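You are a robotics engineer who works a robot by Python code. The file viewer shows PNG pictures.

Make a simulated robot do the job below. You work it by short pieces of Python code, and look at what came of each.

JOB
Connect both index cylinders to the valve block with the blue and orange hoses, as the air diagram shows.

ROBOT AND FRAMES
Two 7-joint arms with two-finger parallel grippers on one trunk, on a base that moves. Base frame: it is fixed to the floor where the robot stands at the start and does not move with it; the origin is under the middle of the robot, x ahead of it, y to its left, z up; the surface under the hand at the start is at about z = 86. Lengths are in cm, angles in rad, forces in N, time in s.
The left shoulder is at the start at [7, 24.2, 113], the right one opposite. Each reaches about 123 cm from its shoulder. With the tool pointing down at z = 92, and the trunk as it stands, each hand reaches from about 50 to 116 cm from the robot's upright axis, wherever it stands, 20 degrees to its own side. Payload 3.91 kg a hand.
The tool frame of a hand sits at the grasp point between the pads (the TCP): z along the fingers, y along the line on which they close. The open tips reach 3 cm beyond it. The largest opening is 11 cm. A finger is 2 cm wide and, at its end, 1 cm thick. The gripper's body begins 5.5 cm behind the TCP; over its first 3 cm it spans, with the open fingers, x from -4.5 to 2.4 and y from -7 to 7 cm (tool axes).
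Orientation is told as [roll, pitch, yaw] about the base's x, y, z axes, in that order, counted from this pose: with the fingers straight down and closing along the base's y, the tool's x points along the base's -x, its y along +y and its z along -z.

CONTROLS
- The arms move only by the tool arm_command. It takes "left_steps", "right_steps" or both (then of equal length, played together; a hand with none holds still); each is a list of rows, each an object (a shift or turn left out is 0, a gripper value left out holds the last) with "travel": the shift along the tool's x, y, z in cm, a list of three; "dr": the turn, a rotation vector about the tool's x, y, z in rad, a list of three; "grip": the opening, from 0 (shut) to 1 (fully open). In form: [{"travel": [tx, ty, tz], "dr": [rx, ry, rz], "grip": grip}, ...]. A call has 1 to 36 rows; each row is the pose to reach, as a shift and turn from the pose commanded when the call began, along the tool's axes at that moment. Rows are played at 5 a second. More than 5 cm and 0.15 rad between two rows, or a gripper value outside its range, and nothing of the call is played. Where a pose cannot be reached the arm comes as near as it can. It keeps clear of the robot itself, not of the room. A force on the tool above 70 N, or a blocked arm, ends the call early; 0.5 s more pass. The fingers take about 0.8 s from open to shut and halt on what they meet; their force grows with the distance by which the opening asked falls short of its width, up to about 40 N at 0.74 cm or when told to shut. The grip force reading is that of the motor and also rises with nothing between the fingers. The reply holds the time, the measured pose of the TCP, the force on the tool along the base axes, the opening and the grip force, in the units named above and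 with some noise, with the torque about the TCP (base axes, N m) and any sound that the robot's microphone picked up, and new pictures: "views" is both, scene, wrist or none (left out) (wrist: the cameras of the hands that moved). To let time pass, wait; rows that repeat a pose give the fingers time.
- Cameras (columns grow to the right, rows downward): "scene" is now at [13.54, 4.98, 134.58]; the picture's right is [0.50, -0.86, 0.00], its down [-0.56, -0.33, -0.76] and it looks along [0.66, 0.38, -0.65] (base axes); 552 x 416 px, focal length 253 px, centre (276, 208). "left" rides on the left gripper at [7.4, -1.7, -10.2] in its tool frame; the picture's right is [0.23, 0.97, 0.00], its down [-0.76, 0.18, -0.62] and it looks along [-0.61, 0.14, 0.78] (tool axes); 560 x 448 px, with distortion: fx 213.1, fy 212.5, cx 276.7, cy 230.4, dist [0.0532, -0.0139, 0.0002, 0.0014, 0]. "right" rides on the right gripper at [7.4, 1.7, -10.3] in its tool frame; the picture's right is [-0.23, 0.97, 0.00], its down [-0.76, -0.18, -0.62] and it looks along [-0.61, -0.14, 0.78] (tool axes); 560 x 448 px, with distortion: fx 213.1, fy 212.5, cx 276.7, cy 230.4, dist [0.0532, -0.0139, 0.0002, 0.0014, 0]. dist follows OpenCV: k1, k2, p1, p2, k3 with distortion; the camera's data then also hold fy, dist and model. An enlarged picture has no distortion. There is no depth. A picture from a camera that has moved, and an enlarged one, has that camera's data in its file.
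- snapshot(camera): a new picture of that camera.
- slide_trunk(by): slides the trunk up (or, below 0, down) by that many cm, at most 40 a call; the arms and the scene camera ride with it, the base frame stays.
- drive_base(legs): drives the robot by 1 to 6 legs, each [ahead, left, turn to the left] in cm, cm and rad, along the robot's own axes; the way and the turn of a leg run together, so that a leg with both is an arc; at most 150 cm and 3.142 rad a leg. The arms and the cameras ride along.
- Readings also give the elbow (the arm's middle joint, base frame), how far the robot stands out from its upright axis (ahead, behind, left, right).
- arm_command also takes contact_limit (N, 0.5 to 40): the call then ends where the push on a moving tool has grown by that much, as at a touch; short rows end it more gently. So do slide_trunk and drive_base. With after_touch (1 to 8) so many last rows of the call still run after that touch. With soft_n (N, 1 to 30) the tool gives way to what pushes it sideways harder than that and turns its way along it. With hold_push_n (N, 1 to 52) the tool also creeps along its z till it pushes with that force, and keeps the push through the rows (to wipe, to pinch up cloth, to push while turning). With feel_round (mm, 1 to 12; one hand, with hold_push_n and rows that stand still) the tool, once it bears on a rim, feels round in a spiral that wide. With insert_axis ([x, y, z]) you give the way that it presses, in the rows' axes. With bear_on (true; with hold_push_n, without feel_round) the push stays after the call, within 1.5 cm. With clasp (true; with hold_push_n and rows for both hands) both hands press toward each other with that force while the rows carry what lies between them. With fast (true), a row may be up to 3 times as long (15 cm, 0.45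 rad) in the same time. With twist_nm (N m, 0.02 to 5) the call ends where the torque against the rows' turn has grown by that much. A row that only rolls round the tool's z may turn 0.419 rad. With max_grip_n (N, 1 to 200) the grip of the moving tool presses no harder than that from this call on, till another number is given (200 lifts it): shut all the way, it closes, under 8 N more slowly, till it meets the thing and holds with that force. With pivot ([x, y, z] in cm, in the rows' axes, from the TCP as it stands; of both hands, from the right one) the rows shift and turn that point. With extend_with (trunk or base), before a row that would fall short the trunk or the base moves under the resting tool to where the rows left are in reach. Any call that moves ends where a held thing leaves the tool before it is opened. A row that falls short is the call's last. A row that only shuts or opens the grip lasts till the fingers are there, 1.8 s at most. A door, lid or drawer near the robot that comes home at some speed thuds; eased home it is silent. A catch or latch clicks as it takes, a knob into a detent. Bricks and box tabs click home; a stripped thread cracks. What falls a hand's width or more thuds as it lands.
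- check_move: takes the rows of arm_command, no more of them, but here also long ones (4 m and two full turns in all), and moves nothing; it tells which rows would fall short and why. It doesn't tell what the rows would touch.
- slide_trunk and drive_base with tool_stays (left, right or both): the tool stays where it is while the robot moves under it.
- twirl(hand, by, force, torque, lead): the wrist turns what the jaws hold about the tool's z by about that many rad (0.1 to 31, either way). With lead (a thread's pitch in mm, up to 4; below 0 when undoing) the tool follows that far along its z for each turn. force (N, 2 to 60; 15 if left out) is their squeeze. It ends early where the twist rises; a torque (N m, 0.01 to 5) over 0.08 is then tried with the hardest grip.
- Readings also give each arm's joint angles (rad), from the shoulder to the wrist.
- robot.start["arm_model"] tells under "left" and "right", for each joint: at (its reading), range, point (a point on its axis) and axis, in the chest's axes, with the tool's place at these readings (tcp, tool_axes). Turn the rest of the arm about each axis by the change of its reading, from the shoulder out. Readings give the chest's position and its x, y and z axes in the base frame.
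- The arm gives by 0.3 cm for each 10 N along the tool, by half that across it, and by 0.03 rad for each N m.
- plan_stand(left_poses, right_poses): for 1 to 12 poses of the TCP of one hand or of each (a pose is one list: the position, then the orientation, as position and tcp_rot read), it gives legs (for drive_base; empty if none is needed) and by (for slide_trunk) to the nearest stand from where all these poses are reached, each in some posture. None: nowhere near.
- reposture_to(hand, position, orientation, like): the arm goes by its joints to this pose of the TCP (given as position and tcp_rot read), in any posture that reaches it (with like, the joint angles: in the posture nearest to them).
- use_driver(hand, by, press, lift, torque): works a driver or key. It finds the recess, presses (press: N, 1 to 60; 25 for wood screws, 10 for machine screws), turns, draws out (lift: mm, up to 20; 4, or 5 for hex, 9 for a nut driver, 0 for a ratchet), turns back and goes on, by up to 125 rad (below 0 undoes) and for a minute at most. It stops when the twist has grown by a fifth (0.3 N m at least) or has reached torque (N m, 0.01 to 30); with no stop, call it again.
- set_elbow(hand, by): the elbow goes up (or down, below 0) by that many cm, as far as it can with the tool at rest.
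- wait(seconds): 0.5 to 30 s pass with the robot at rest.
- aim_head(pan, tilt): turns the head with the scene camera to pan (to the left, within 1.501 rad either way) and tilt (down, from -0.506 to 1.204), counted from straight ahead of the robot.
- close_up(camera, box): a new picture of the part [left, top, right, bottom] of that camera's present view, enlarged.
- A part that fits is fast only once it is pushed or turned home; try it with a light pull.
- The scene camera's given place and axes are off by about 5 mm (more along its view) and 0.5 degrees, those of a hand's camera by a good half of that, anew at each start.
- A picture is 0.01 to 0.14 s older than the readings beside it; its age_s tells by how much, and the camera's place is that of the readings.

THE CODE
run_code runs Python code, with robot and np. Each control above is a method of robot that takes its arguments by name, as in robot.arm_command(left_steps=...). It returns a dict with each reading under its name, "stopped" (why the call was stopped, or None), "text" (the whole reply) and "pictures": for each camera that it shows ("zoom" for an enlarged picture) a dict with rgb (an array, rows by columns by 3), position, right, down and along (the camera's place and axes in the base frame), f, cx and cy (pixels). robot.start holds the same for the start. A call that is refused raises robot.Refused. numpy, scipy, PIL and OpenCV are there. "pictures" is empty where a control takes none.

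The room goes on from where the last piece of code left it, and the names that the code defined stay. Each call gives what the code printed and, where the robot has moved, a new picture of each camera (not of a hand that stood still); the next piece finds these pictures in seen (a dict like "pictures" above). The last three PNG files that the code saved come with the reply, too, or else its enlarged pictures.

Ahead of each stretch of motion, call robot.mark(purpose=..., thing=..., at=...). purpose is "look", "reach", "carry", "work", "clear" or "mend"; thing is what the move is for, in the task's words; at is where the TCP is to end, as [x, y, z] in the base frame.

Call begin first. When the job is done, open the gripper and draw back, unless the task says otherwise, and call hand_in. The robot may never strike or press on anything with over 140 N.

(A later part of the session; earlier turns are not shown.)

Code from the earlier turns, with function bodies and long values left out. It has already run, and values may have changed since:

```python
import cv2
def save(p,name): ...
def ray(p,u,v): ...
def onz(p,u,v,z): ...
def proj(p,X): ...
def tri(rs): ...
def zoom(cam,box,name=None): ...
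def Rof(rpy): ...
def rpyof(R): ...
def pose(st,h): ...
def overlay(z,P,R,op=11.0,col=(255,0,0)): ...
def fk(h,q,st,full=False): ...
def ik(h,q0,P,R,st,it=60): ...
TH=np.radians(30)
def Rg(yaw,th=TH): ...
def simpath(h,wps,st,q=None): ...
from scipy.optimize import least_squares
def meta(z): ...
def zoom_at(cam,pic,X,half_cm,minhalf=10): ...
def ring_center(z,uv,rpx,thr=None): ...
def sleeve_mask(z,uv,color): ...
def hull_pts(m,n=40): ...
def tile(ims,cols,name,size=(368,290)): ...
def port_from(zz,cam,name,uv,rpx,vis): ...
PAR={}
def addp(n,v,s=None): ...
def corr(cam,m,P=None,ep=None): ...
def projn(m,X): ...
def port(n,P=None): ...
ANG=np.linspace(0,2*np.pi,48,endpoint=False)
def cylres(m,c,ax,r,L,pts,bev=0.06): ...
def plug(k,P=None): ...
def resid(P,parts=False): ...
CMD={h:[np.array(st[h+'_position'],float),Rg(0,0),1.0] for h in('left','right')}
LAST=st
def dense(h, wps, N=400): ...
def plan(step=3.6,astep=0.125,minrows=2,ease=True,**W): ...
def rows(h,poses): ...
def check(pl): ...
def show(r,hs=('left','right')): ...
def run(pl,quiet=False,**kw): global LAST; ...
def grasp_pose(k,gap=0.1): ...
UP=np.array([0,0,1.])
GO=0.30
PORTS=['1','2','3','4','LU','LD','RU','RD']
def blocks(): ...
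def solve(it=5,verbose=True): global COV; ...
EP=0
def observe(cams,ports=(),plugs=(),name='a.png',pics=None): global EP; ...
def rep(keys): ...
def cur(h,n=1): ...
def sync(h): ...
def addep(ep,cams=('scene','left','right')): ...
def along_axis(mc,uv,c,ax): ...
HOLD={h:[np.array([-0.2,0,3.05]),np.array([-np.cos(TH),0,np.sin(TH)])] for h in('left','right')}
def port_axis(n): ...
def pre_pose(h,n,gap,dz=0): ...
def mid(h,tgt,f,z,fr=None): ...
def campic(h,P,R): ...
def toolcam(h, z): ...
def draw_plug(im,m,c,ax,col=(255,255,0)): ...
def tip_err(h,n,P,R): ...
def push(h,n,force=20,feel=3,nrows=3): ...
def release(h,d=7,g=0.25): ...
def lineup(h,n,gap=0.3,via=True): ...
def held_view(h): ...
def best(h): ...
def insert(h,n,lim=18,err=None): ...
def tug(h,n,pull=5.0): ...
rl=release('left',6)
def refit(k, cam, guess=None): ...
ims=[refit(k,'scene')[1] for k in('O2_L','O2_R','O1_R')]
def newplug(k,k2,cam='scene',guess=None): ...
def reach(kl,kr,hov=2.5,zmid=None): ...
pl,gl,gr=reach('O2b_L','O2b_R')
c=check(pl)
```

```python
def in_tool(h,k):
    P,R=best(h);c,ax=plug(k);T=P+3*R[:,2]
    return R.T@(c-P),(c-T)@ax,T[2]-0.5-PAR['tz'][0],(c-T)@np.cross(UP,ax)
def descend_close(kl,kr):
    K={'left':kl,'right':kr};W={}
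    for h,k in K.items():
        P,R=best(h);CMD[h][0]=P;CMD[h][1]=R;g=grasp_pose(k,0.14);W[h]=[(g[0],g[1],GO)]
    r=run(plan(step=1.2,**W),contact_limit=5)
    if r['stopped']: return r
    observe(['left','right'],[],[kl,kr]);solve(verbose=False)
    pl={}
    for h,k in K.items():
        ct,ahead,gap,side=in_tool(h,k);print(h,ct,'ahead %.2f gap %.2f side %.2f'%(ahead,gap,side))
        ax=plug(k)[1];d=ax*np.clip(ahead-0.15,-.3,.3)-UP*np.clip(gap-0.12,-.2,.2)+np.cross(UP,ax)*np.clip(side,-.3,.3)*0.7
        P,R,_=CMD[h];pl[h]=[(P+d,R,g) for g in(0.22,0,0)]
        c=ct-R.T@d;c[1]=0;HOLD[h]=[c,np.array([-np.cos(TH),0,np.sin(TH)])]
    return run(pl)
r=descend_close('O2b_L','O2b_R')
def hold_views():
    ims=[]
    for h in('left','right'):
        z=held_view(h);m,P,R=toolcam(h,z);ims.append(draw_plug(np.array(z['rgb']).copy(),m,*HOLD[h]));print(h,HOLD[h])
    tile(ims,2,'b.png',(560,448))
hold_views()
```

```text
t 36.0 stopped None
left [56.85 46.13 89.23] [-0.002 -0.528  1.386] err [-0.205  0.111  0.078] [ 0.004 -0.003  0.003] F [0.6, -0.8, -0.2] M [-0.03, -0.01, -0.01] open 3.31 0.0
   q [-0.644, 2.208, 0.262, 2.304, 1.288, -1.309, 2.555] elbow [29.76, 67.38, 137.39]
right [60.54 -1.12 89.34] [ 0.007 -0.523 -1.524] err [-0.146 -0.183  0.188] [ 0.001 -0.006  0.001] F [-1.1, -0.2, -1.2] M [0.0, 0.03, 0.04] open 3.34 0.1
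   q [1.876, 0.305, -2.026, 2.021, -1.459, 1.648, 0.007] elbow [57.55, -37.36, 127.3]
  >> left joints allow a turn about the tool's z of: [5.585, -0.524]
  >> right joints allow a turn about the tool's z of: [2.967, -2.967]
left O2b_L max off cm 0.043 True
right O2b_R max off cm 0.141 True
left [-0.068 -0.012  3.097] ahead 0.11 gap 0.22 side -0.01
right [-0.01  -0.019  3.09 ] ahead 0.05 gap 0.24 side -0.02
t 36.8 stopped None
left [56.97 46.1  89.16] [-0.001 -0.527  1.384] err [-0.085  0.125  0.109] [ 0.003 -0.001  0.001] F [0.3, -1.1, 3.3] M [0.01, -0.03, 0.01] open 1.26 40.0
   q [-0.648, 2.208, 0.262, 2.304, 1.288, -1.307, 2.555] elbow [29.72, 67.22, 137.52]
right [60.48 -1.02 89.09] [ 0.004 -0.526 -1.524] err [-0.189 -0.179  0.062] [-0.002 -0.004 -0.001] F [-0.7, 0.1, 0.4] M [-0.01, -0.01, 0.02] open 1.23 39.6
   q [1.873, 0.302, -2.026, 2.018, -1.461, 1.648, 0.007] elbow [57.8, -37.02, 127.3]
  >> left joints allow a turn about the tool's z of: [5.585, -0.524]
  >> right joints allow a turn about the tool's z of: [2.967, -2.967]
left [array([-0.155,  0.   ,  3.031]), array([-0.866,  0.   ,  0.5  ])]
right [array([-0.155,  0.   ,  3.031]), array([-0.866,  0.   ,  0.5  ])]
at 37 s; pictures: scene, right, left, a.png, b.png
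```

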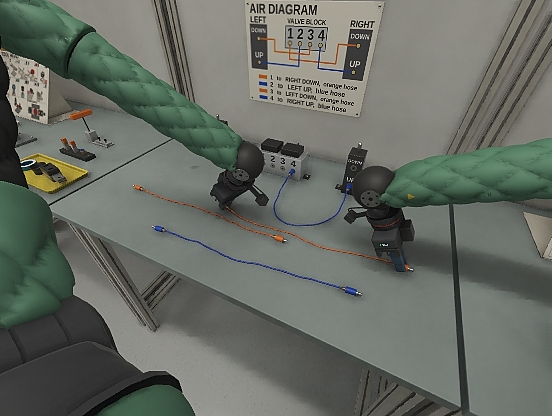

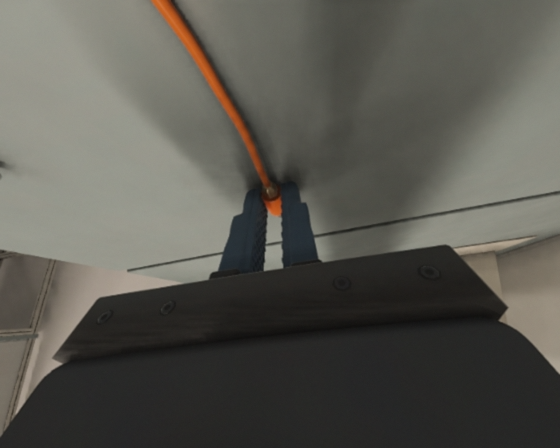

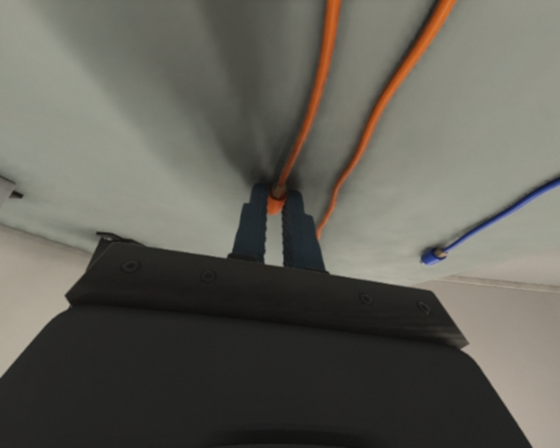

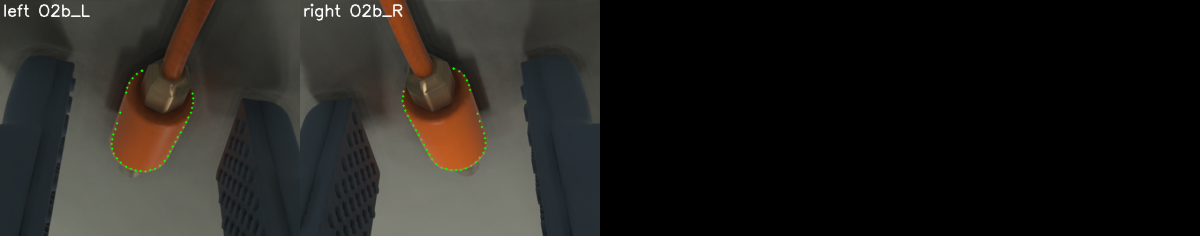

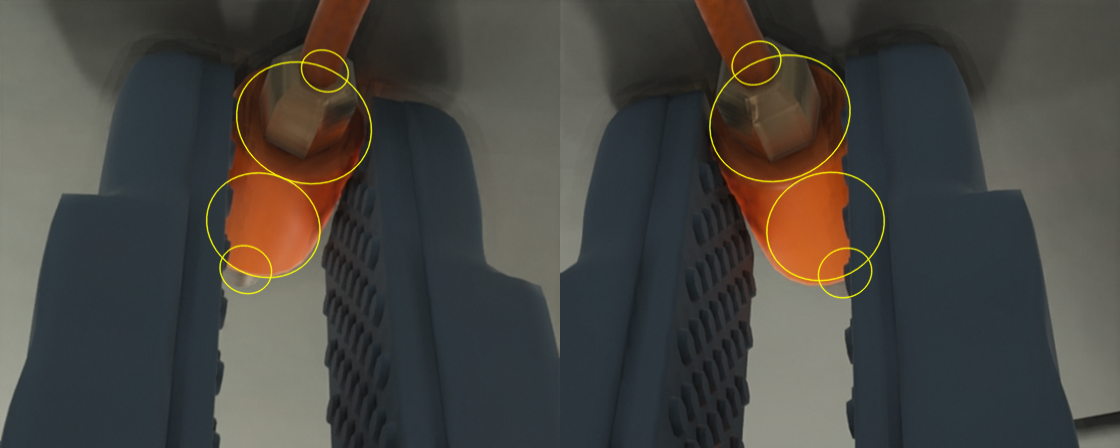

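```python
HOLD['right'][0]=np.array([-0.2,0,3.03])
def carry_plan(nl,nr,zl_=102,zr_=103,gap=0.9):
    W={}
    for h,n,zz in(('left',nl,zl_),('right',nr,zr_)):
        Pm=(cur(h)[0]+pose(LAST,h)[0])/2;CMD[h][0]=0.6*Pm+0.4*CMD[h][0]
        t=pre_pose(h,n,gap);t1=pre_pose(h,n,gap+3,2.0)
        W[h]=[mid(h,t1,0.07,94,0.03),mid(h,t1,0.55,zz),t1,t]
    return plan(step=3.2,astep=0.115,**W)
pl=carry_plan('1','RD')
c=check(pl)
if 'every row is in reach' in c['text']:
    robot.mark(purpose='carry',thing='orange hose to port 1 and RIGHT DOWN',at=[float(x) for x in pl['right'][-1][0]])
    r=run(pl)
    observe(['left','right'],['1','2','3','LU','LD','RD'],[]);solve();rep(['blk','Lc','Rc','cz'])
    for h,n in(('left','1'),('right','RD')): print(h,tip_err(h,n,*best(h)),tip_err(h,n,*pose(r,h)))
    def aim_views(pairs):
        ims=[]
        for h,n in pairs:
            z=held_view(h);m,P,R=toolcam(h,z);im=draw_plug(np.array(z['rgb']).copy(),m,*HOLD[h])
            mc=corr(h,meta(z),ep=EP);ax=port_axis(n)
            for rr in(0.94,0.37):
                q=projn(mc,port(n)+rr*(np.outer(np.cos(ANG),np.cross(UP,ax))+np.outer(np.sin(ANG),UP)))-.5
                cv2.polylines(im,[np.round(q*16).astype(np.int32)],True,(0,255,0),1,cv2.LINE_AA,4)
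            ims.append(im)
        tile(ims,2,'b.png',(560,448))
    aim_views((('left','1'),('right','RD')))
```

```text
19 rows: every row is in reach
t 41.7 stopped None
left [75.2  47.83 91.97] [-0.001 -0.526  0.075] err [-0.095  0.071  0.016] [-0.001 -0.002  0.003] F [0.2, -0.2, -0.1] M [0.02, -0.01, 0.0] open 1.26 39.6
   q [-0.663, 2.122, 0.319, 2.014, 1.265, -0.691, 1.089] elbow [27.84, 69.85, 134.3]
right [77.44 17.09 98.4 ] [-0.001 -0.531  0.071] err [-0.012 -0.069  0.172] [-0.    -0.007 -0.001] F [0.8, -0.8, 0.1] M [-0.01, -0.02, 0.01] open 1.23 40.1
   q [1.887, 0.201, -1.883, 1.759, -1.868, 1.232, -1.564] elbow [58.54, -31.7, 128.68]
  >> left joints allow a turn about the tool's z of: [4.363, -1.92]
  >> right joints allow a turn about the tool's z of: [5.236, -1.396]
left 2 off cm [-0.151 -0.077] size ratio [1.038 1.043]
left 3 off cm [-0.171 -0.081] size ratio [1.038 1.039]
left LU off cm [-0.038 -0.022] size ratio [1.063 1.06 ]
left LD off cm [-0.038  0.028] size ratio [1.063 1.062]
{'pri': 0.63, 'port': 0.38, 'cyl': 0.36, 'tool': 0.45} last step 0.0016163770393441983
blk [80.185 48.082 89.414  0.072  3.792] +- [0.042 0.034 0.047 0.002 0.008]
Lc [78.831 67.41 ] +- [0.04  0.036]
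Rc [82.387 17.505] +- [0.05  0.027]
cz [89.401 95.713] +- [0.045 0.043]
left (array([-0.985,  0.074,  0.019]), array([0.005, 0.001])) (array([-0.955,  0.114,  0.018]), array([0.003, 0.002]))
right (array([-0.703, -0.047,  0.14 ]), array([-0.002,  0.009])) (array([-0.878, -0.067,  0.193]), array([-0.001,  0.007]))
at 42 s; pictures: scene, right, left, a.png, b.png
```

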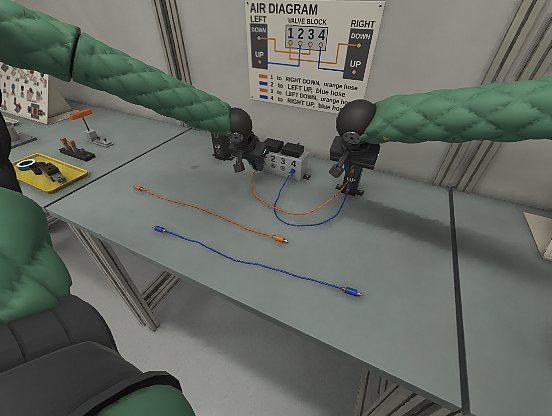

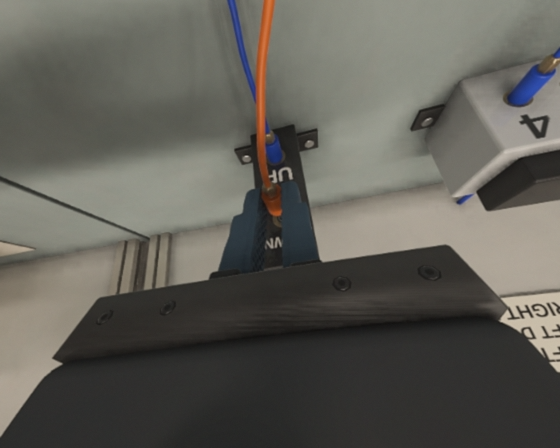

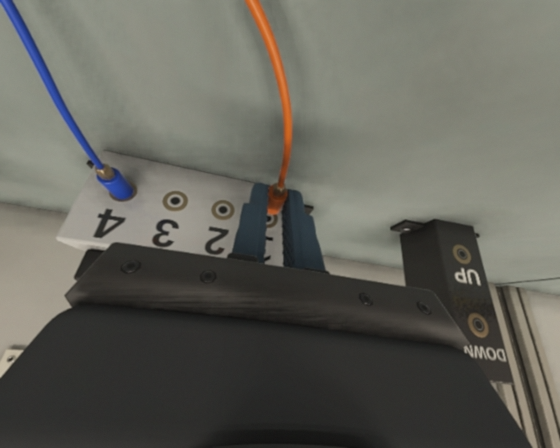

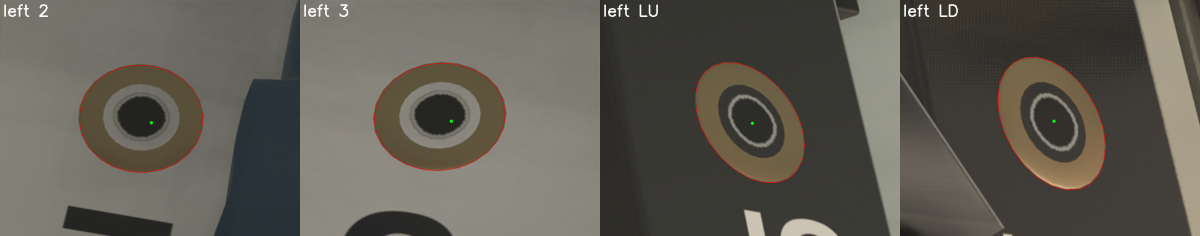

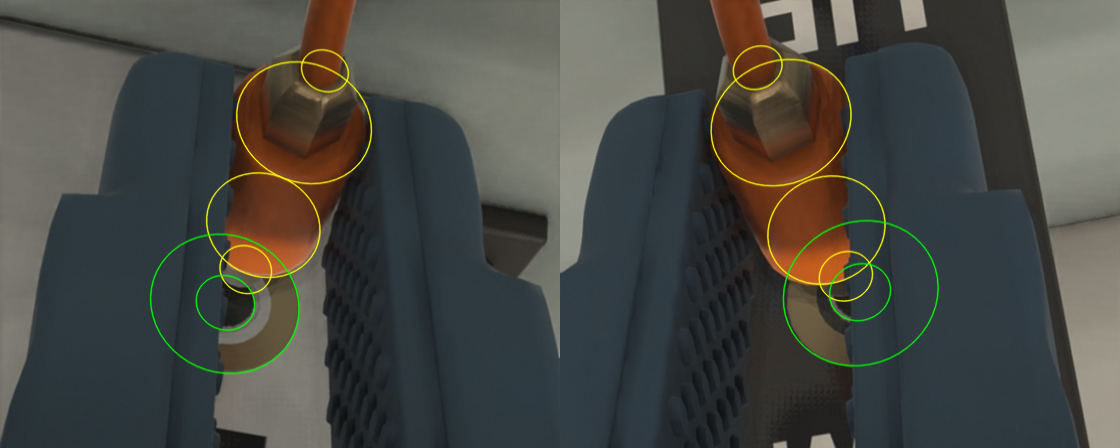

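```python
def insert(h,n,lim=18,err=None):
    e=(0.65*tip_err(h,n,*best(h))[0]+0.35*tip_err(h,n,*pose(LAST,h))[0]) if err is None else err
    P,R,g=CMD[h];ax=port_axis(n);lat=np.cross(UP,ax)
    P1=P-e[1]*lat-e[2]*UP;D=-e[0]+1.25+0.6
    d0=max(0,-e[0]-0.4)
    ds=[d0/2,d0]+list(np.linspace(d0,D,int(np.ceil((D-d0)/0.24))+1)[1:])
    r=run({h:[(P1+ax*d,R,0.0) for d in ds]},contact_limit=lim)
    print('tip',tip_err(h,n,*pose(r,h)),tip_err(h,n,*cur(h)));return r
eL=0.65*tip_err('left','1',*best('left'))[0]+0.35*tip_err('left','1',*pose(LAST,'left'))[0]
robot.mark(purpose='work',thing='orange hose plug into RIGHT DOWN',at=[float(x) for x in pre_pose('right','RD',-1.25)[0]])
r=insert('right','RD')
if 'snap' in r['text']: r=tug('right','RD')
save(held_view('right'),'b.png')
```

```text
t 44.6 stopped None
right [79.65 17.34 98.31] [-0.002 -0.523  0.075] err [-0.406 -0.059  0.241] [-0.002  0.     0.003] F [-13.6, -1.7, 1.1] M [-0.09, 0.28, -0.02] open 1.23 40.1
   q [1.873, 0.19, -1.881, 1.7, -1.852, 1.22, -1.614] elbow [58.72, -31.12, 127.85]
  >> right joints allow a turn about the tool's z of: [5.236, -1.396]
  >> heard: snap
tip (array([1.325, 0.036, 0.071]), array([ 0.002, -0.001])) (array([1.415, 0.019, 0.094]), array([-0.002,  0.002]))
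t 45.5 stopped None
right [79.62 17.33 98.27] [ 0.002 -0.532  0.072] err [ 0.254 -0.02   0.201] [ 0.002 -0.008  0.002] F [3.3, 1.1, 2.0] M [0.04, -0.12, 0.05] open 1.23 39.8
   q [1.876, 0.194, -1.883, 1.712, -1.868, 1.218, -1.597] elbow [58.54, -31.17, 128.4]
  >> right joints allow a turn about the tool's z of: [5.236, -1.396]
pull N 3.3701883721318824 tip [1.316 0.033 0.068] [1.37  0.045 0.042]
at 45 s; pictures: scene, right, b.png
```

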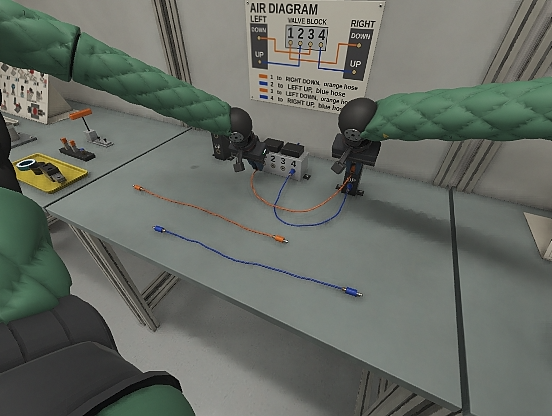

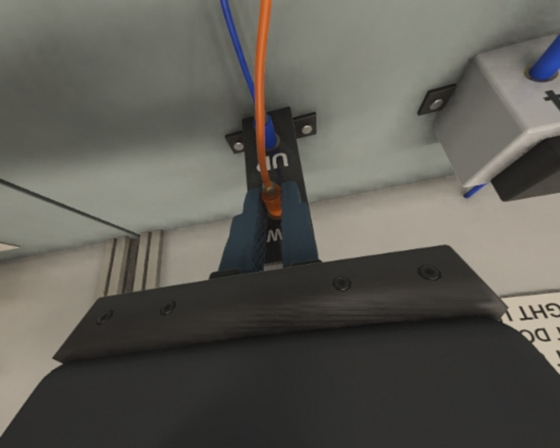

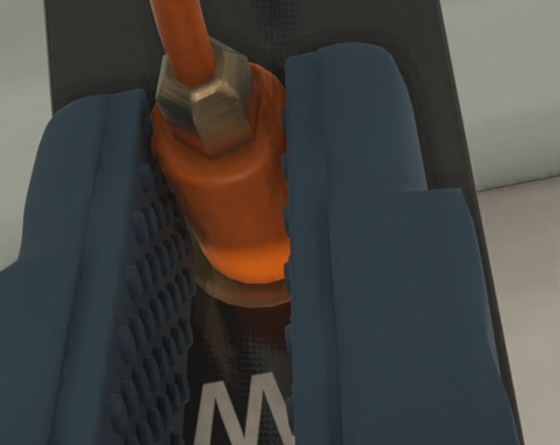

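```python
print(eL,tip_err('left','1',*pose(LAST,'left'))[0],tip_err('left','1',*cur('left'))[0])
robot.mark(purpose='work',thing='orange hose plug into port 1',at=[float(x) for x in pre_pose('left','1',-1.25)[0]])
r=insert('left','1',err=eL)
if 'snap' in r['text']: r=tug('left','1',6)
save(held_view('left'),'b.png')
```

```text
[-0.974  0.088  0.019] [-0.903  0.131  0.048] [-0.858  0.08   0.081]
t 48.6 stopped stopped in row 12 (left hand): the force on the tool changed by as much as was asked; the commanded pose now lies on the row's line, as far along as the tool got
left [77.46 47.92 92.03] [ 0.008 -0.516  0.076] err [0. 0. 0.] [0. 0. 0.] F [-5.5, 1.0, -0.6] M [0.06, 0.09, 0.09] open 1.26 40.2
   q [-0.7, 2.162, 0.344, 1.96, 1.318, -0.677, 1.059] elbow [29.88, 68.33, 135.17]
  >> left joints allow a turn about the tool's z of: [4.189, -2.094]
  >> heard: snap
  >> stopped in row 12 (left hand): the force on the tool changed by as much as was asked; the commanded pose now lies on the row's line, as far along as the tool got
tip (array([1.28 , 0.084, 0.038]), array([ 0.008, -0.008])) (array([1.328, 0.016, 0.161]), array([ 0.008, -0.008]))
t 49.1 stopped None
left [77.42 47.95 91.98] [ 0.004 -0.531  0.073] err [ 0.381  0.06  -0.05 ] [-0.002 -0.015 -0.005] F [10.2, 2.5, -3.7] M [0.04, -0.13, 0.05] open 1.26 39.7
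   q [-0.695, 2.152, 0.342, 1.969, 1.292, -0.672, 1.072] elbow [29.42, 68.47, 134.57]
  >> left joints allow a turn about the tool's z of: [4.363, -2.094]
pull N 10.352612144675904 tip [1.281 0.088 0.049] [ 1.298 -0.01   0.125]
at 49 s; pictures: scene, left, b.png
```

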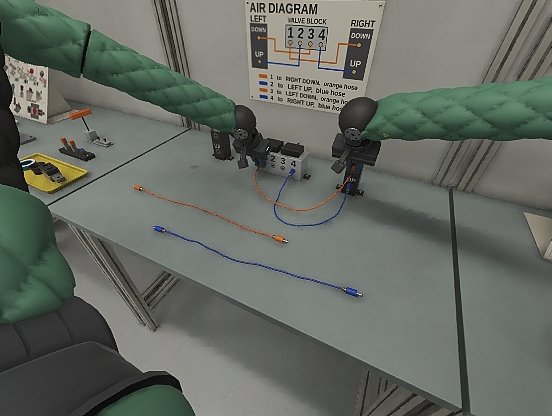

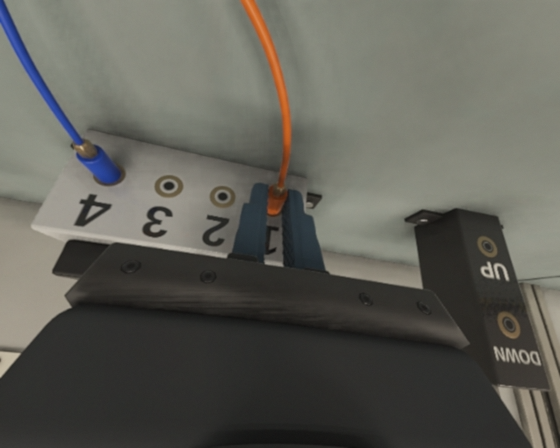

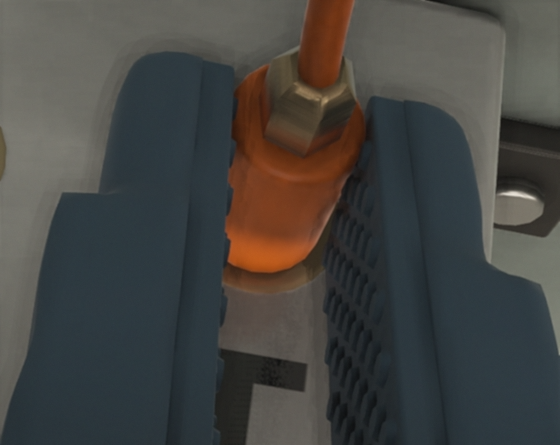

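```python
def release_both(d=6,g=0.25):
    W={}
    for h in('left','right'):
        P=pose(LAST,h)[0];ax=port_axis('1');P0=CMD[h][0].copy()
        sh=ax*((P-P0)@ax)*0.8
        W[h]=[(p+sh,R,gg) for p,R,gg in release(h,d,g)]
    return W
pl=release_both()
robot.mark(purpose='clear',thing='orange hose plugs in port 1 and RIGHT DOWN',at=[float(x) for x in pl['right'][-1][0]])
r=run(pl)
ims=[refit(k,'scene')[1] for k in('Bnear_L','Bnear_R','O1_L','O1_R')];tile(ims,2,'b.png',(460,346))
for h in('left','right'): sync(h)
HOLD={h:[np.array([-0.17,0,3.03]),np.array([-np.cos(TH),0,np.sin(TH)])] for h in('left','right')}
seqL=[grasp_pose('Bnear_L'),pre_pose('left','LU',-1.3),grasp_pose('O1_L'),pre_pose('left','LD',-1.3)]
seqR=[grasp_pose('Bnear_R'),pre_pose('right','2',-1.3),grasp_pose('O1_R'),pre_pose('right','3',-1.3)]
check({'left':[(a,b,.3) for a,b in seqL],'right':[(a,b,.3) for a,b in seqR]})
print(robot.plan_stand(left_poses=[[float(x) for x in np.r_[a,rpyof(b)]] for a,b in seqL],right_poses=[[float(x) for x in np.r_[a,rpyof(b)]] for a,b in seqR])['text'])
for sh in ([0,0,0],[-4,14,0]):
    s2=dict(LAST);s2['chest position']=list(np.array(LAST['chest position'])+sh);print(sh)
    simpath('left',[(str(i),a,b) for i,(a,b) in enumerate(seqL)],s2);simpath('right',[(str(i),a,b) for i,(a,b) in enumerate(seqR)],s2)
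print(LAST['stands out'],LAST['chest position'],LAST['robot x, y, heading'])
```

```text
t 51.4 stopped None
left [75.16 47.96 97.68] [-0.002 -0.523  0.073] err [-0.086  0.168  0.01 ] [-0.008 -0.008 -0.008] F [0.2, 0.3, -0.1] M [-0.01, 0.04, 0.01] open 2.73 0.1
   q [-0.562, 2.121, 0.318, 2.014, 1.395, -0.747, 0.986] elbow [25.34, 69.57, 135.93]
right [ 77.44  17.18 103.9 ] [ 0.008 -0.534  0.067] err [-0.011 -0.063  0.191] [ 0.008 -0.01  -0.   ] F [-0.2, -1.0, 0.0] M [-0.02, -0.02, -0.01] open 2.73 0.0
   q [1.932, 0.213, -1.834, 1.752, -1.808, 1.267, -1.604] elbow [57.38, -32.3, 131.43]
  >> left joints allow a turn about the tool's z of: [4.014, -2.094]
  >> right joints allow a turn about the tool's z of: [5.061, -1.396]
Bnear_L scene [40.569 56.255  1.715] shift [-0.044  0.031 -0.006] rms px 0.46
Bnear_R scene [48.265  5.977 -1.426] shift [-0.038  0.01  -0.008] rms px 1.07
O1_L scene [50.174 77.297  1.64 ] shift [-0.044 -0.061 -0.005] rms px 0.56
O1_R scene [53.822 26.65  -1.495] shift [-0.034 -0.016 -0.001] rms px 0.84
4 rows: every row is in reach
legs: [[0.0, 0.0, 0.262]]
by: 0.0
[0, 0, 0]
left 0 [-0.003  1.91  -0.38   2.469  1.219 -1.524  2.651] err0.000 elbow [ 10.825  75.672 129.863] wrist [ 42.276  45.229 105.561]
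left 1 [-0.57   1.942  0.203  1.734  1.578 -0.656  0.488] err0.000 elbow [ 21.352  74.342 128.292] wrist [ 66.623  66.539 108.389]
left 2 [ 0.053  1.962 -0.525  2.033  1.239 -1.243  2.168] err0.000 elbow [  9.537  74.93  132.192] wrist [ 51.038  66.269 105.561]
left 3 [-0.468  1.921  0.226  1.738  1.622 -0.776  0.439] err0.000 elbow [ 19.282  74.729 128.778] wrist [ 66.623  66.539 114.7  ]
right 0 [ 1.88   0.092 -1.978  2.119 -1.378  1.609  0.196] err0.000 elbow [ 59.382 -25.867 128.124] wrist [ 46.616  16.959 105.573]
right 1 [ 1.729 -0.318 -1.871  1.155 -1.827  1.238 -1.64 ] err0.000 elbow [ 57.134  -4.017 119.873] wrist [ 68.25   43.422 108.413]
right 2 [ 1.748 -0.211 -1.862  1.612 -1.341  1.761  0.119] err0.000 elbow [ 58.829  -9.455 121.161] wrist [ 53.01   37.754 105.573]
right 3 [ 1.732 -0.24  -1.863  1.253 -1.856  1.245 -1.616] err0.000 elbow [ 58.501  -7.944 120.277] wrist [ 68.521  39.64  108.413]
[-4, 14, 0]
left 0 [-0.716  2.129  0.367  2.494  1.404 -1.505  2.992] err0.004 elbow [ 25.512  83.376 133.315] wrist [ 42.276  45.229 105.561]
left 1 [-0.736  2.149  0.332  1.826  1.445 -0.612  0.865] err0.000 elbow [ 26.45   82.856 133.417] wrist [ 66.622  66.539 108.388]
left 2 [-0.354  1.905 -0.004  2.156  1.246 -1.454  2.392] err0.000 elbow [ 12.967  89.305 128.507] wrist [ 51.037  66.269 105.561]
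left 3 [-0.651  2.12   0.368  1.83   1.535 -0.716  0.772] err0.000 elbow [ 23.893  83.644 134.401] wrist [ 66.623  66.539 114.7  ]
right 0 [ 1.89   0.387 -2.05   2.249 -1.521  1.636  0.058] err0.000 elbow [ 52.613 -27.62  127.534] wrist [ 46.616  16.958 105.573]
right 1 [ 1.768 -0.068 -1.907  1.399 -1.858  1.185 -1.63 ] err0.000 elbow [ 56.246  -3.126 122.362] wrist [ 68.25   43.423 108.413]
right 2 [ 1.807  0.031 -1.937  1.826 -1.382  1.694  0.069] err0.000 elbow [ 56.294  -8.488 124.451] wrist [ 53.01   37.754 105.573]
right 3 [ 1.783 -0.003 -1.922  1.467 -1.867  1.171 -1.623] err0.000 elbow [ 56.461  -6.648 123.154] wrist [ 68.521  39.64  108.413]
[80.0, 27.0, 80.3, 39.1] [1.11, 0.45, 113.09] [0.06, -0.22, 0.0]
at 51 s; pictures: scene, right, left, b.png
```

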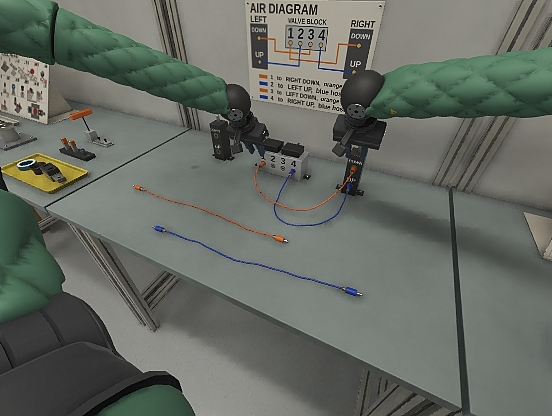

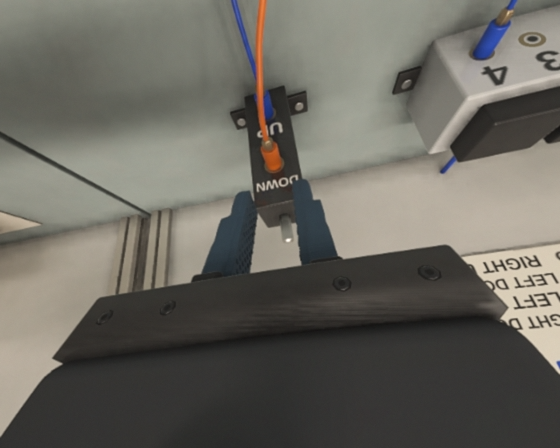

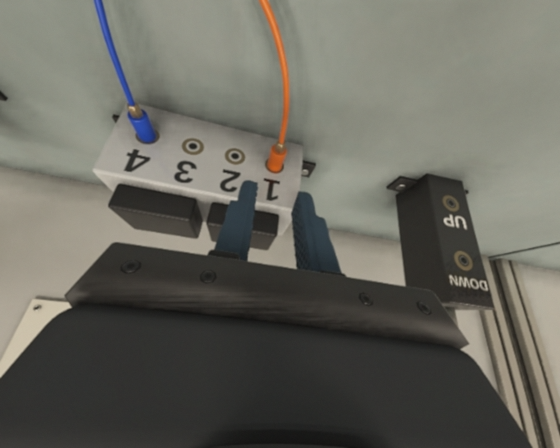

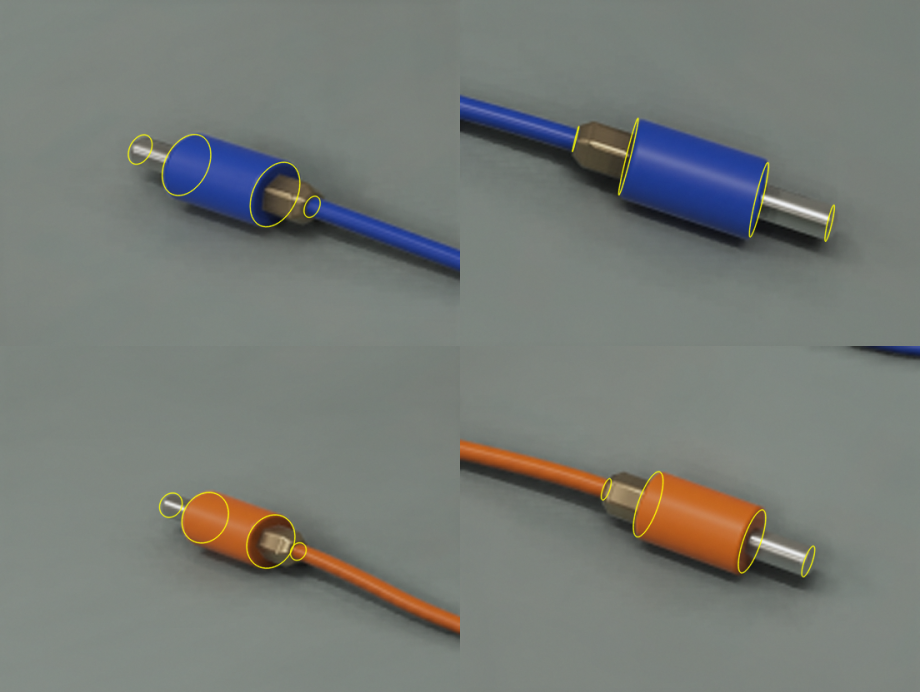

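```python
observe(['left'],['2','3','LU','LD'],[],'c.png');solve();rep(['blk','Lc','cz'])
pl,gl,gr=reach('Bnear_L','Bnear_R')
c=check(pl)
if 'every row is in reach' in c['text']:
    robot.mark(purpose='reach',thing='second blue hose, both plugs',at=[float(x) for x in gr[0]])
    r=run(pl)
    observe(['left','right'],[],['Bnear_L','Bnear_R']);solve();rep(['tz','Bnear_L','Bnear_R'])
    for h,k in(('left','Bnear_L'),('right','Bnear_R')): print(in_tool(h,k))
```

```text
left 2 off cm [0.034 0.043] size ratio [1.029 1.028]
left 3 off cm [0.047 0.054] size ratio [1.028 1.027]
left LU off cm [-0.064 -0.03 ] size ratio [1.051 1.048]
left LD off cm [-0.068 -0.039] size ratio [1.049 1.049]
{'pri': 0.65, 'port': 0.34, 'cyl': 0.36, 'tool': 0.45} last step 0.0014880562939704395
blk [80.214 48.104 89.404  0.072  3.796] +- [0.038 0.031 0.046 0.002 0.007]
Lc [78.836 67.403] +- [0.039 0.036]
cz [89.403 95.714] +- [0.044 0.042]
17 rows: every row is in reach
t 55.4 stopped None
left [40.72 54.55 91.57] [-0.006 -0.526  1.722] err [-0.136 -0.075 -0.067] [ 0.003 -0.005 -0.001] F [0.8, 0.5, -0.1] M [-0.02, 0.01, 0.02] open 3.27 0.0
   q [0.051, 1.965, -0.379, 2.496, 1.274, -1.517, 2.646] elbow [9.58, 74.89, 132.84]
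right [47.78  7.31 91.92] [-0.009 -0.522 -1.409] err [-0.276 -0.26   0.283] [0.    0.008 0.005] F [-0.2, -0.2, 0.3] M [0.01, -0.01, 0.0] open 3.25 0.0
   q [1.909, 0.124, -1.932, 2.149, -1.342, 1.637, 0.187] elbow [58.53, -27.65, 129.63]
  >> left joints allow a turn about the tool's z of: [5.76, -0.349]
  >> right joints allow a turn about the tool's z of: [2.967, -3.142]
left Bnear_L max off cm 0.098 True
right Bnear_R max off cm 0.066 True
{'pri': 0.64, 'port': 0.34, 'cyl': 0.37, 'tool': 0.45} last step 0.0014289886283028158
tz [85.905] +- [0.042]
Bnear_L [40.621 56.229  1.731] +- [0.026 0.037 0.004]
Bnear_R [48.304  5.976 -1.423] +- [0.036 0.024 0.004]
(array([ 1.002, -0.013,  5.209]), np.float64(0.23772703092260772), np.float64(2.583173977761419), np.float64(-0.028424636068401746))
(array([1.369, 0.189, 5.383]), np.float64(0.0034121866059468966), np.float64(2.919304967586214), np.float64(0.16782945754153947))
at 55 s; pictures: scene, right, left, c.png, a.png
```

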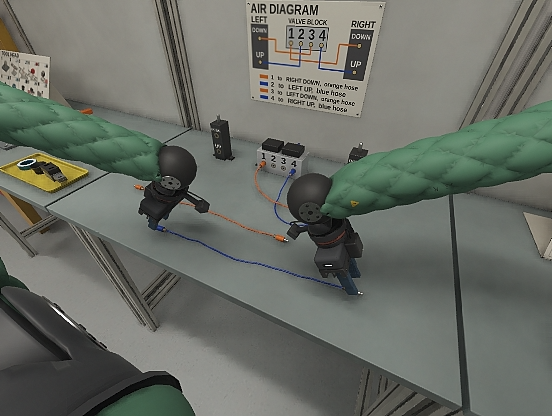

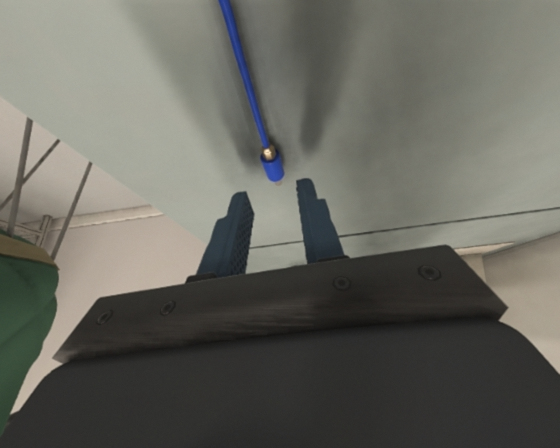

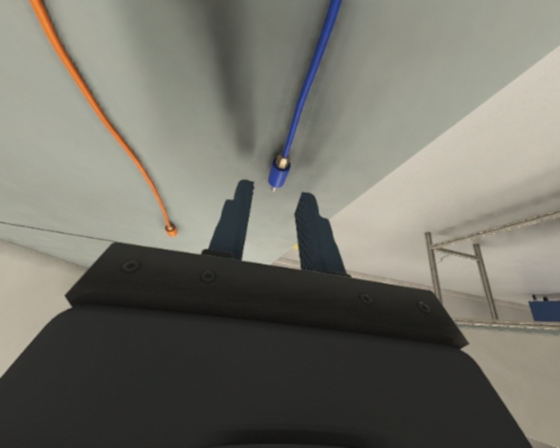

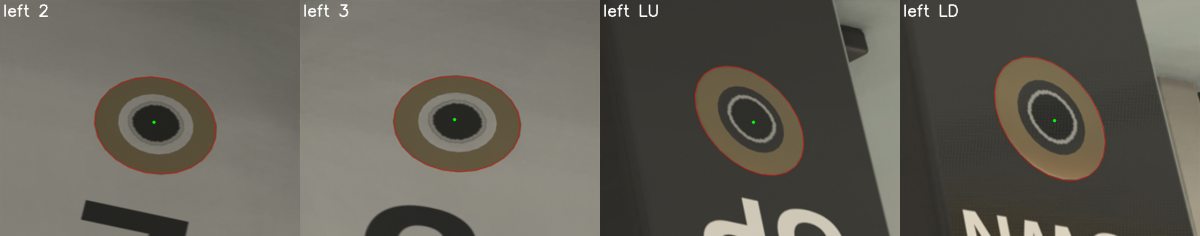

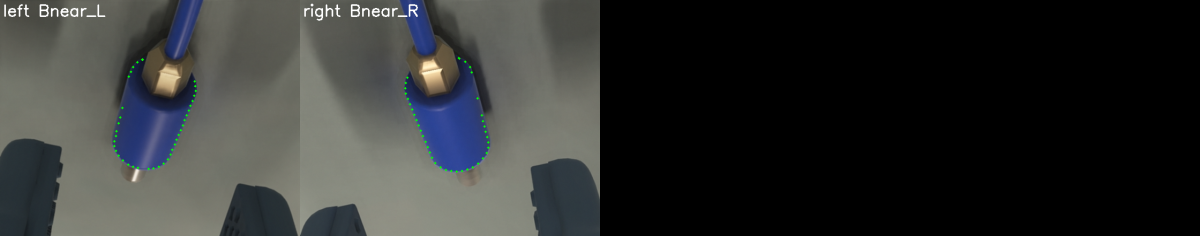

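```python
r=descend_close('Bnear_L','Bnear_R')
hold_views()
pl=carry_plan('LU','2',106,107)
c=check(pl)
print([ (np.linalg.norm(a[0]-b[0])).round(1) for a,b in zip(pl['left'],pl['right'])])
print([a[0].round(1) for a in pl['right']])
```

```text
t 57.2 stopped None
left [40.71 54.85 89.09] [-0.003 -0.523  1.729] err [-0.17   0.22  -0.053] [-0.    -0.003 -0.004] F [-0.2, -0.9, 0.3] M [-0.01, 0.03, 0.01] open 3.27 0.0
   q [0.003, 1.922, -0.384, 2.482, 1.22, -1.524, 2.67] elbow [10.55, 75.59, 130.54]
right [48.12  7.57 89.06] [-0.002 -0.52  -1.421] err [ 0.054 -0.008 -0.083] [0.003 0.002 0.001] F [0.8, 0.1, 0.2] M [-0.02, 0.01, -0.02] open 3.25 0.1
   q [1.88, 0.105, -1.972, 2.135, -1.384, 1.606, 0.206] elbow [58.92, -26.58, 128.5]
  >> left joints allow a turn about the tool's z of: [5.76, -0.349]
  >> right joints allow a turn about the tool's z of: [2.967, -3.142]
left Bnear_L max off cm 0.105 True
right Bnear_R max off cm 0.115 True
left [-0.102  0.028  2.97 ] ahead 0.07 gap 0.09 side 0.03
right [-0.221 -0.104  2.958] ahead 0.17 gap 0.02 side -0.10
t 58.0 stopped None
left [40.73 54.7  89.17] [-0.002 -0.523  1.729] err [-0.143  0.149 -0.002] [-0.    -0.002 -0.003] F [0.8, -0.3, 0.0] M [0.0, -0.02, -0.01] open 1.19 39.5
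   q [0.002, 1.918, -0.38, 2.484, 1.223, -1.527, 2.67] elbow [10.63, 75.61, 130.59]
right [48.03  7.65 89.29] [ 0.001 -0.527 -1.422] err [0.033 0.103 0.048] [-0.003 -0.001  0.002] F [0.5, 1.0, 0.4] M [-0.01, -0.04, 0.01] open 1.22 39.9
   q [1.881, 0.099, -1.974, 2.135, -1.381, 1.613, 0.209] elbow [58.77, -26.27, 128.56]
  >> left joints allow a turn about the tool's z of: [5.76, -0.349]
  >> right joints allow a turn about the tool's z of: [2.967, -3.142]
left [array([-0.154,  0.   ,  3.033]), array([-0.866,  0.   ,  0.5  ])]
right [array([-0.154,  0.   ,  3.033]), array([-0.866,  0.   ,  0.5  ])]
21 rows: every row is in reach
[np.float64(47.3), np.float64(46.7), np.float64(45.6), np.float64(44.4), np.float64(43.0), np.float64(41.7), np.float64(40.2), np.float64(38.8), np.float64(37.3), np.float64(35.8), np.float64(34.3), np.float64(32.7), np.float64(31.0), np.float64(29.5), np.float64(28.0), np.float64(26.6), np.float64(25.2), np.float64(24.0), np.float64(23.1), np.float64(23.1), np.float64(23.1)]
[array([48.3,  7.9, 90.1]), array([48.9,  8.9, 92. ]), array([50. , 10.4, 94.5]), array([51.2, 12.3, 96.6]), array([52.6, 14.3, 98.7]), array([ 54. ,  16.3, 100.6]), array([ 55.4,  18.4, 102.4]), array([ 56.9,  20.6, 104. ]), array([ 58.4,  22.8, 105.4]), array([ 59.9,  25. , 106.5]), array([ 61.4,  27.3, 107. ]), array([ 63. ,  29.6, 106.5]), array([ 64.4,  32. , 105.3]), array([ 65.9,  34.3, 103.7]), array([ 67.2,  36.5, 101.9]), array([ 68.5,  38.6, 100. ]), array([69.8, 40.6, 98. ]), array([71.1, 42.4, 95.9]), array([72.9, 43.8, 93.7]), array([74.6, 43.9, 92.5]), array([75.6, 44. , 91.9])]
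at 58 s; pictures: scene, right, left, a.png, b.png
```

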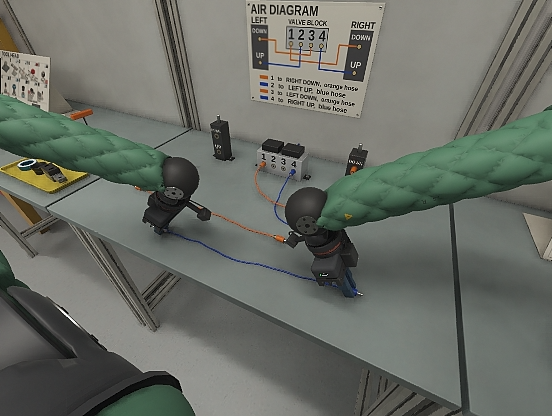

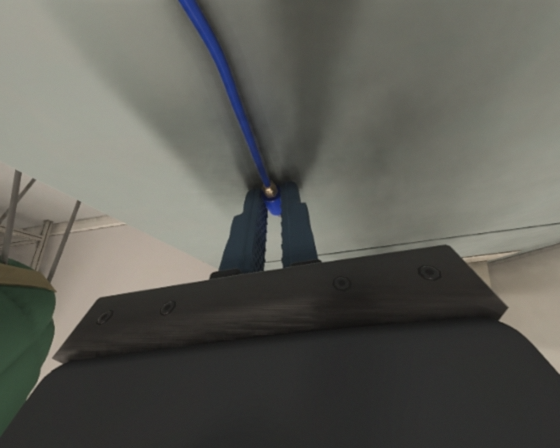

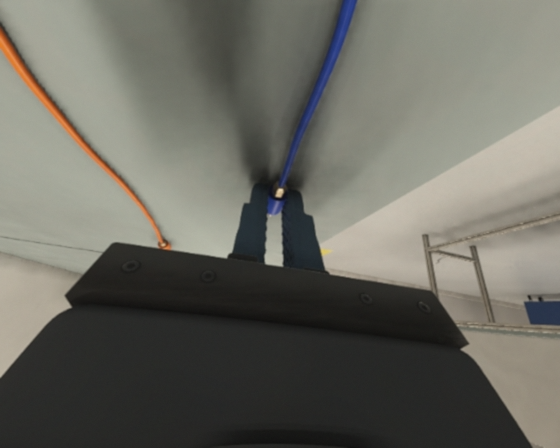

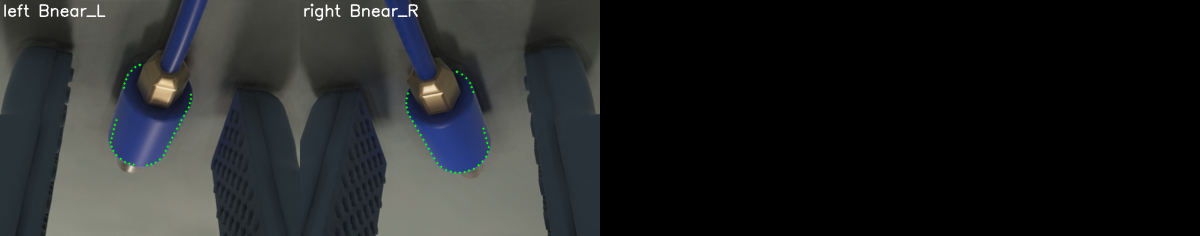

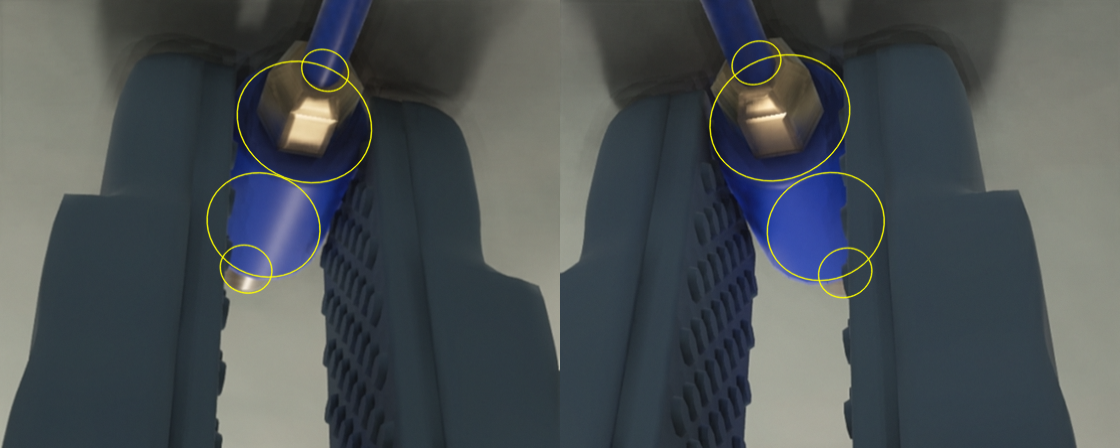

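```python
HOLD['right'][0]=np.array([-0.19,0,3.03])
robot.mark(purpose='carry',thing='second blue hose to port 2 and LEFT UP',at=[float(x) for x in pl['right'][-1][0]])
r=run(pl)
observe(['left','right'],['2','3','LU','LD'],[]);solve();rep(['blk','Lc','Rc','cz'])
ERR={}
for h,n in(('left','LU'),('right','2')):
    print(h,tip_err(h,n,*best(h)),tip_err(h,n,*pose(r,h)));ERR[h]=0.65*tip_err(h,n,*best(h))[0]+0.35*tip_err(h,n,*pose(r,h))[0]
aim_views((('left','LU'),('right','2')))
```

```text
t 63.2 stopped None
left [74.   67.08 91.99] [ 0.002 -0.521  0.065] err [0.068 0.026 0.043] [ 0.002  0.003 -0.005] F [-0.2, 0.4, -0.2] M [0.0, 0.0, -0.03] open 1.19 40.2
   q [-0.447, 1.888, 0.134, 1.808, 1.503, -0.709, 0.525] elbow [18.04, 75.89, 127.16]
right [75.67 43.83 91.91] [-0.002 -0.53   0.068] err [ 0.096 -0.133 -0.039] [-0.001 -0.007 -0.004] F [-0.3, 0.3, 0.8] M [0.03, 0.04, -0.02] open 1.22 40.2
   q [1.766, -0.293, -1.878, 1.257, -1.833, 1.246, -1.56] elbow [57.4, -5.45, 121.97]
  >> left joints allow a turn about the tool's z of: [3.491, -2.443]
  >> right joints allow a turn about the tool's z of: [5.061, -1.396]
{'pri': 0.61, 'port': 0.35, 'cyl': 0.41, 'tool': 0.46} last step 0.00038656149242539733
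blk [80.22  48.1   89.4    0.071  3.796] +- [0.037 0.03  0.044 0.002 0.007]
Lc [78.85  67.405] +- [0.037 0.035]
Rc [82.394 17.499] +- [0.047 0.026]
cz [89.397 95.709] +- [0.042 0.04 ]
left (array([-0.741, -0.07 , -0.077]), array([-0.004, -0.002])) (array([-0.838,  0.005,  0.033]), array([-0.005, -0.003]))
right (array([-0.697, -0.147,  0.084]), array([-0.006,  0.008])) (array([-0.767, -0.161,  0.007]), array([-0.004,  0.006]))
at 63 s; pictures: scene, right, left, b.png
```

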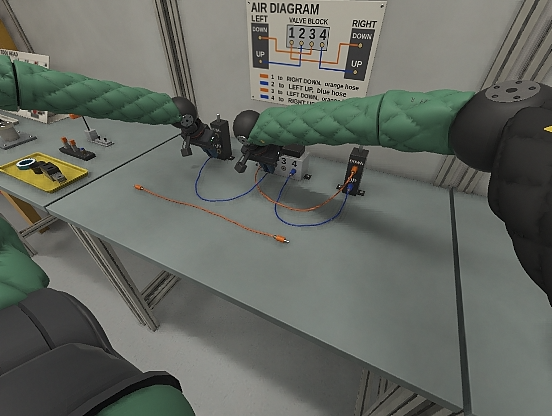

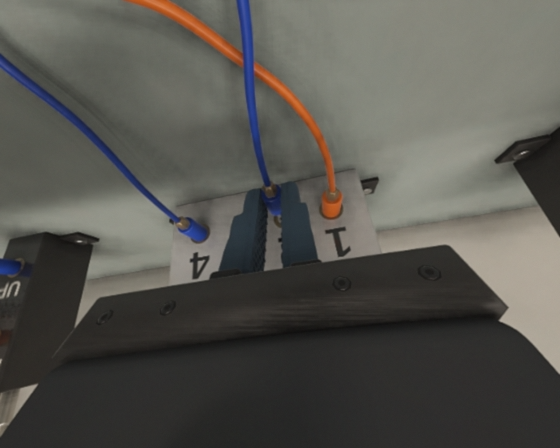

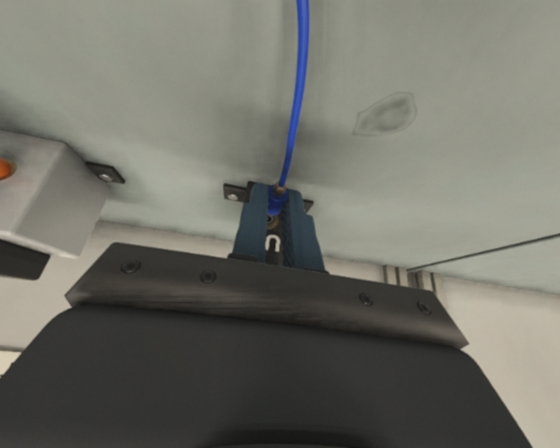

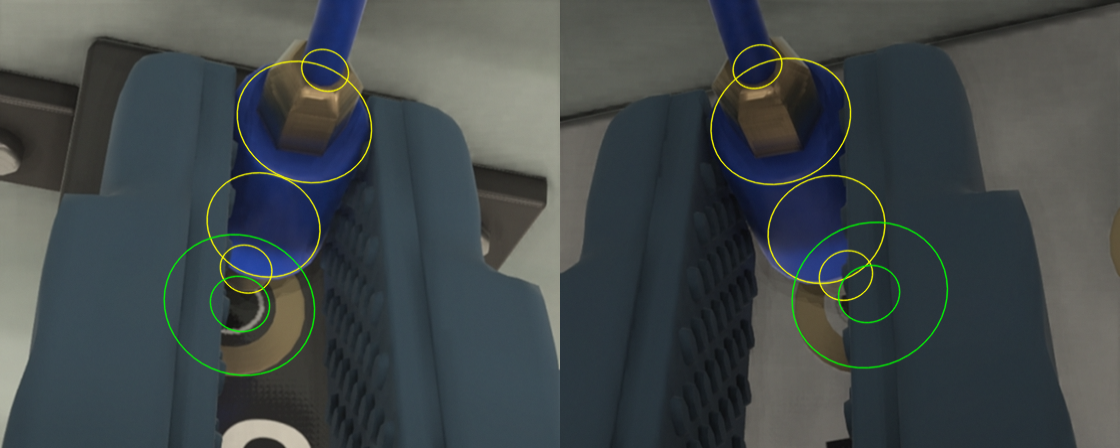

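```python
ERR={'left':np.array([-0.8,0.03,-0.02]),'right':np.array([-0.73,-0.15,0.02])}
def tug(h,n,pull=5.0):
    P,R,g=CMD[h];ax=port_axis(n);F=-(np.array(LAST[h+'_force'])@ax)
    d=(F+pull)*(0.028 if LAST['stopped'] else 0.038)
    r=run({h:[(P-ax*d*f,R,0.0) for f in (0.5,1.0)]})
    print('pull N',np.array(r[h+'_force'])@ax,'tip',tip_err(h,n,*pose(r,h))[0],tip_err(h,n,*cur(h))[0]);return r
robot.mark(purpose='work',thing='blue hose plug into port 2',at=[float(x) for x in pre_pose('right','2',-1.25)[0]])
r=insert('right','2',err=ERR['right'])
if 'snap' in r['text']:
    r=tug('right','2')
    if np.array(r['right_force'])@port_axis('2')>2:
        robot.mark(purpose='work',thing='blue hose plug into LEFT UP',at=[float(x) for x in pre_pose('left','LU',-1.25)[0]])
        r=insert('left','LU',err=ERR['left'])
        if 'snap' in r['text']: r=tug('left','LU')
tile([held_view('left')['rgb'],held_view('right')['rgb']],2,'b.png',(560,448))
```

```text
t 65.9 stopped None
right [77.75 44.27 91.99] [-0.004 -0.517  0.069] err [-0.387 -0.026  0.061] [-0.004  0.006 -0.004] F [-13.9, -3.3, 2.2] M [-0.06, 0.23, -0.03] open 1.22 40.2
   q [1.749, -0.305, -1.876, 1.183, -1.813, 1.236, -1.623] elbow [56.93, -4.43, 121.09]
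  >> right joints allow a turn about the tool's z of: [5.061, -1.222]
  >> heard: snap
tip (array([1.306, 0.125, 0.034]), array([-0.004, -0.007])) (array([1.209, 0.122, 0.108]), array([-0.007, -0.001]))
t 66.5 stopped None
right [77.72 44.25 91.95] [ 0.001 -0.531  0.067] err [0.307 0.005 0.021] [ 0.001 -0.007 -0.004] F [1.4, 1.9, 4.1] M [0.08, -0.09, 0.07] open 1.22 39.4
   q [1.754, -0.302, -1.878, 1.199, -1.827, 1.23, -1.604] elbow [57.13, -4.85, 121.35]
  >> right joints allow a turn about the tool's z of: [5.061, -1.396]
pull N 1.531747146618299 tip [1.31  0.12  0.051] [1.298 0.022 0.05 ]
at 66 s; pictures: scene, right, b.png
```

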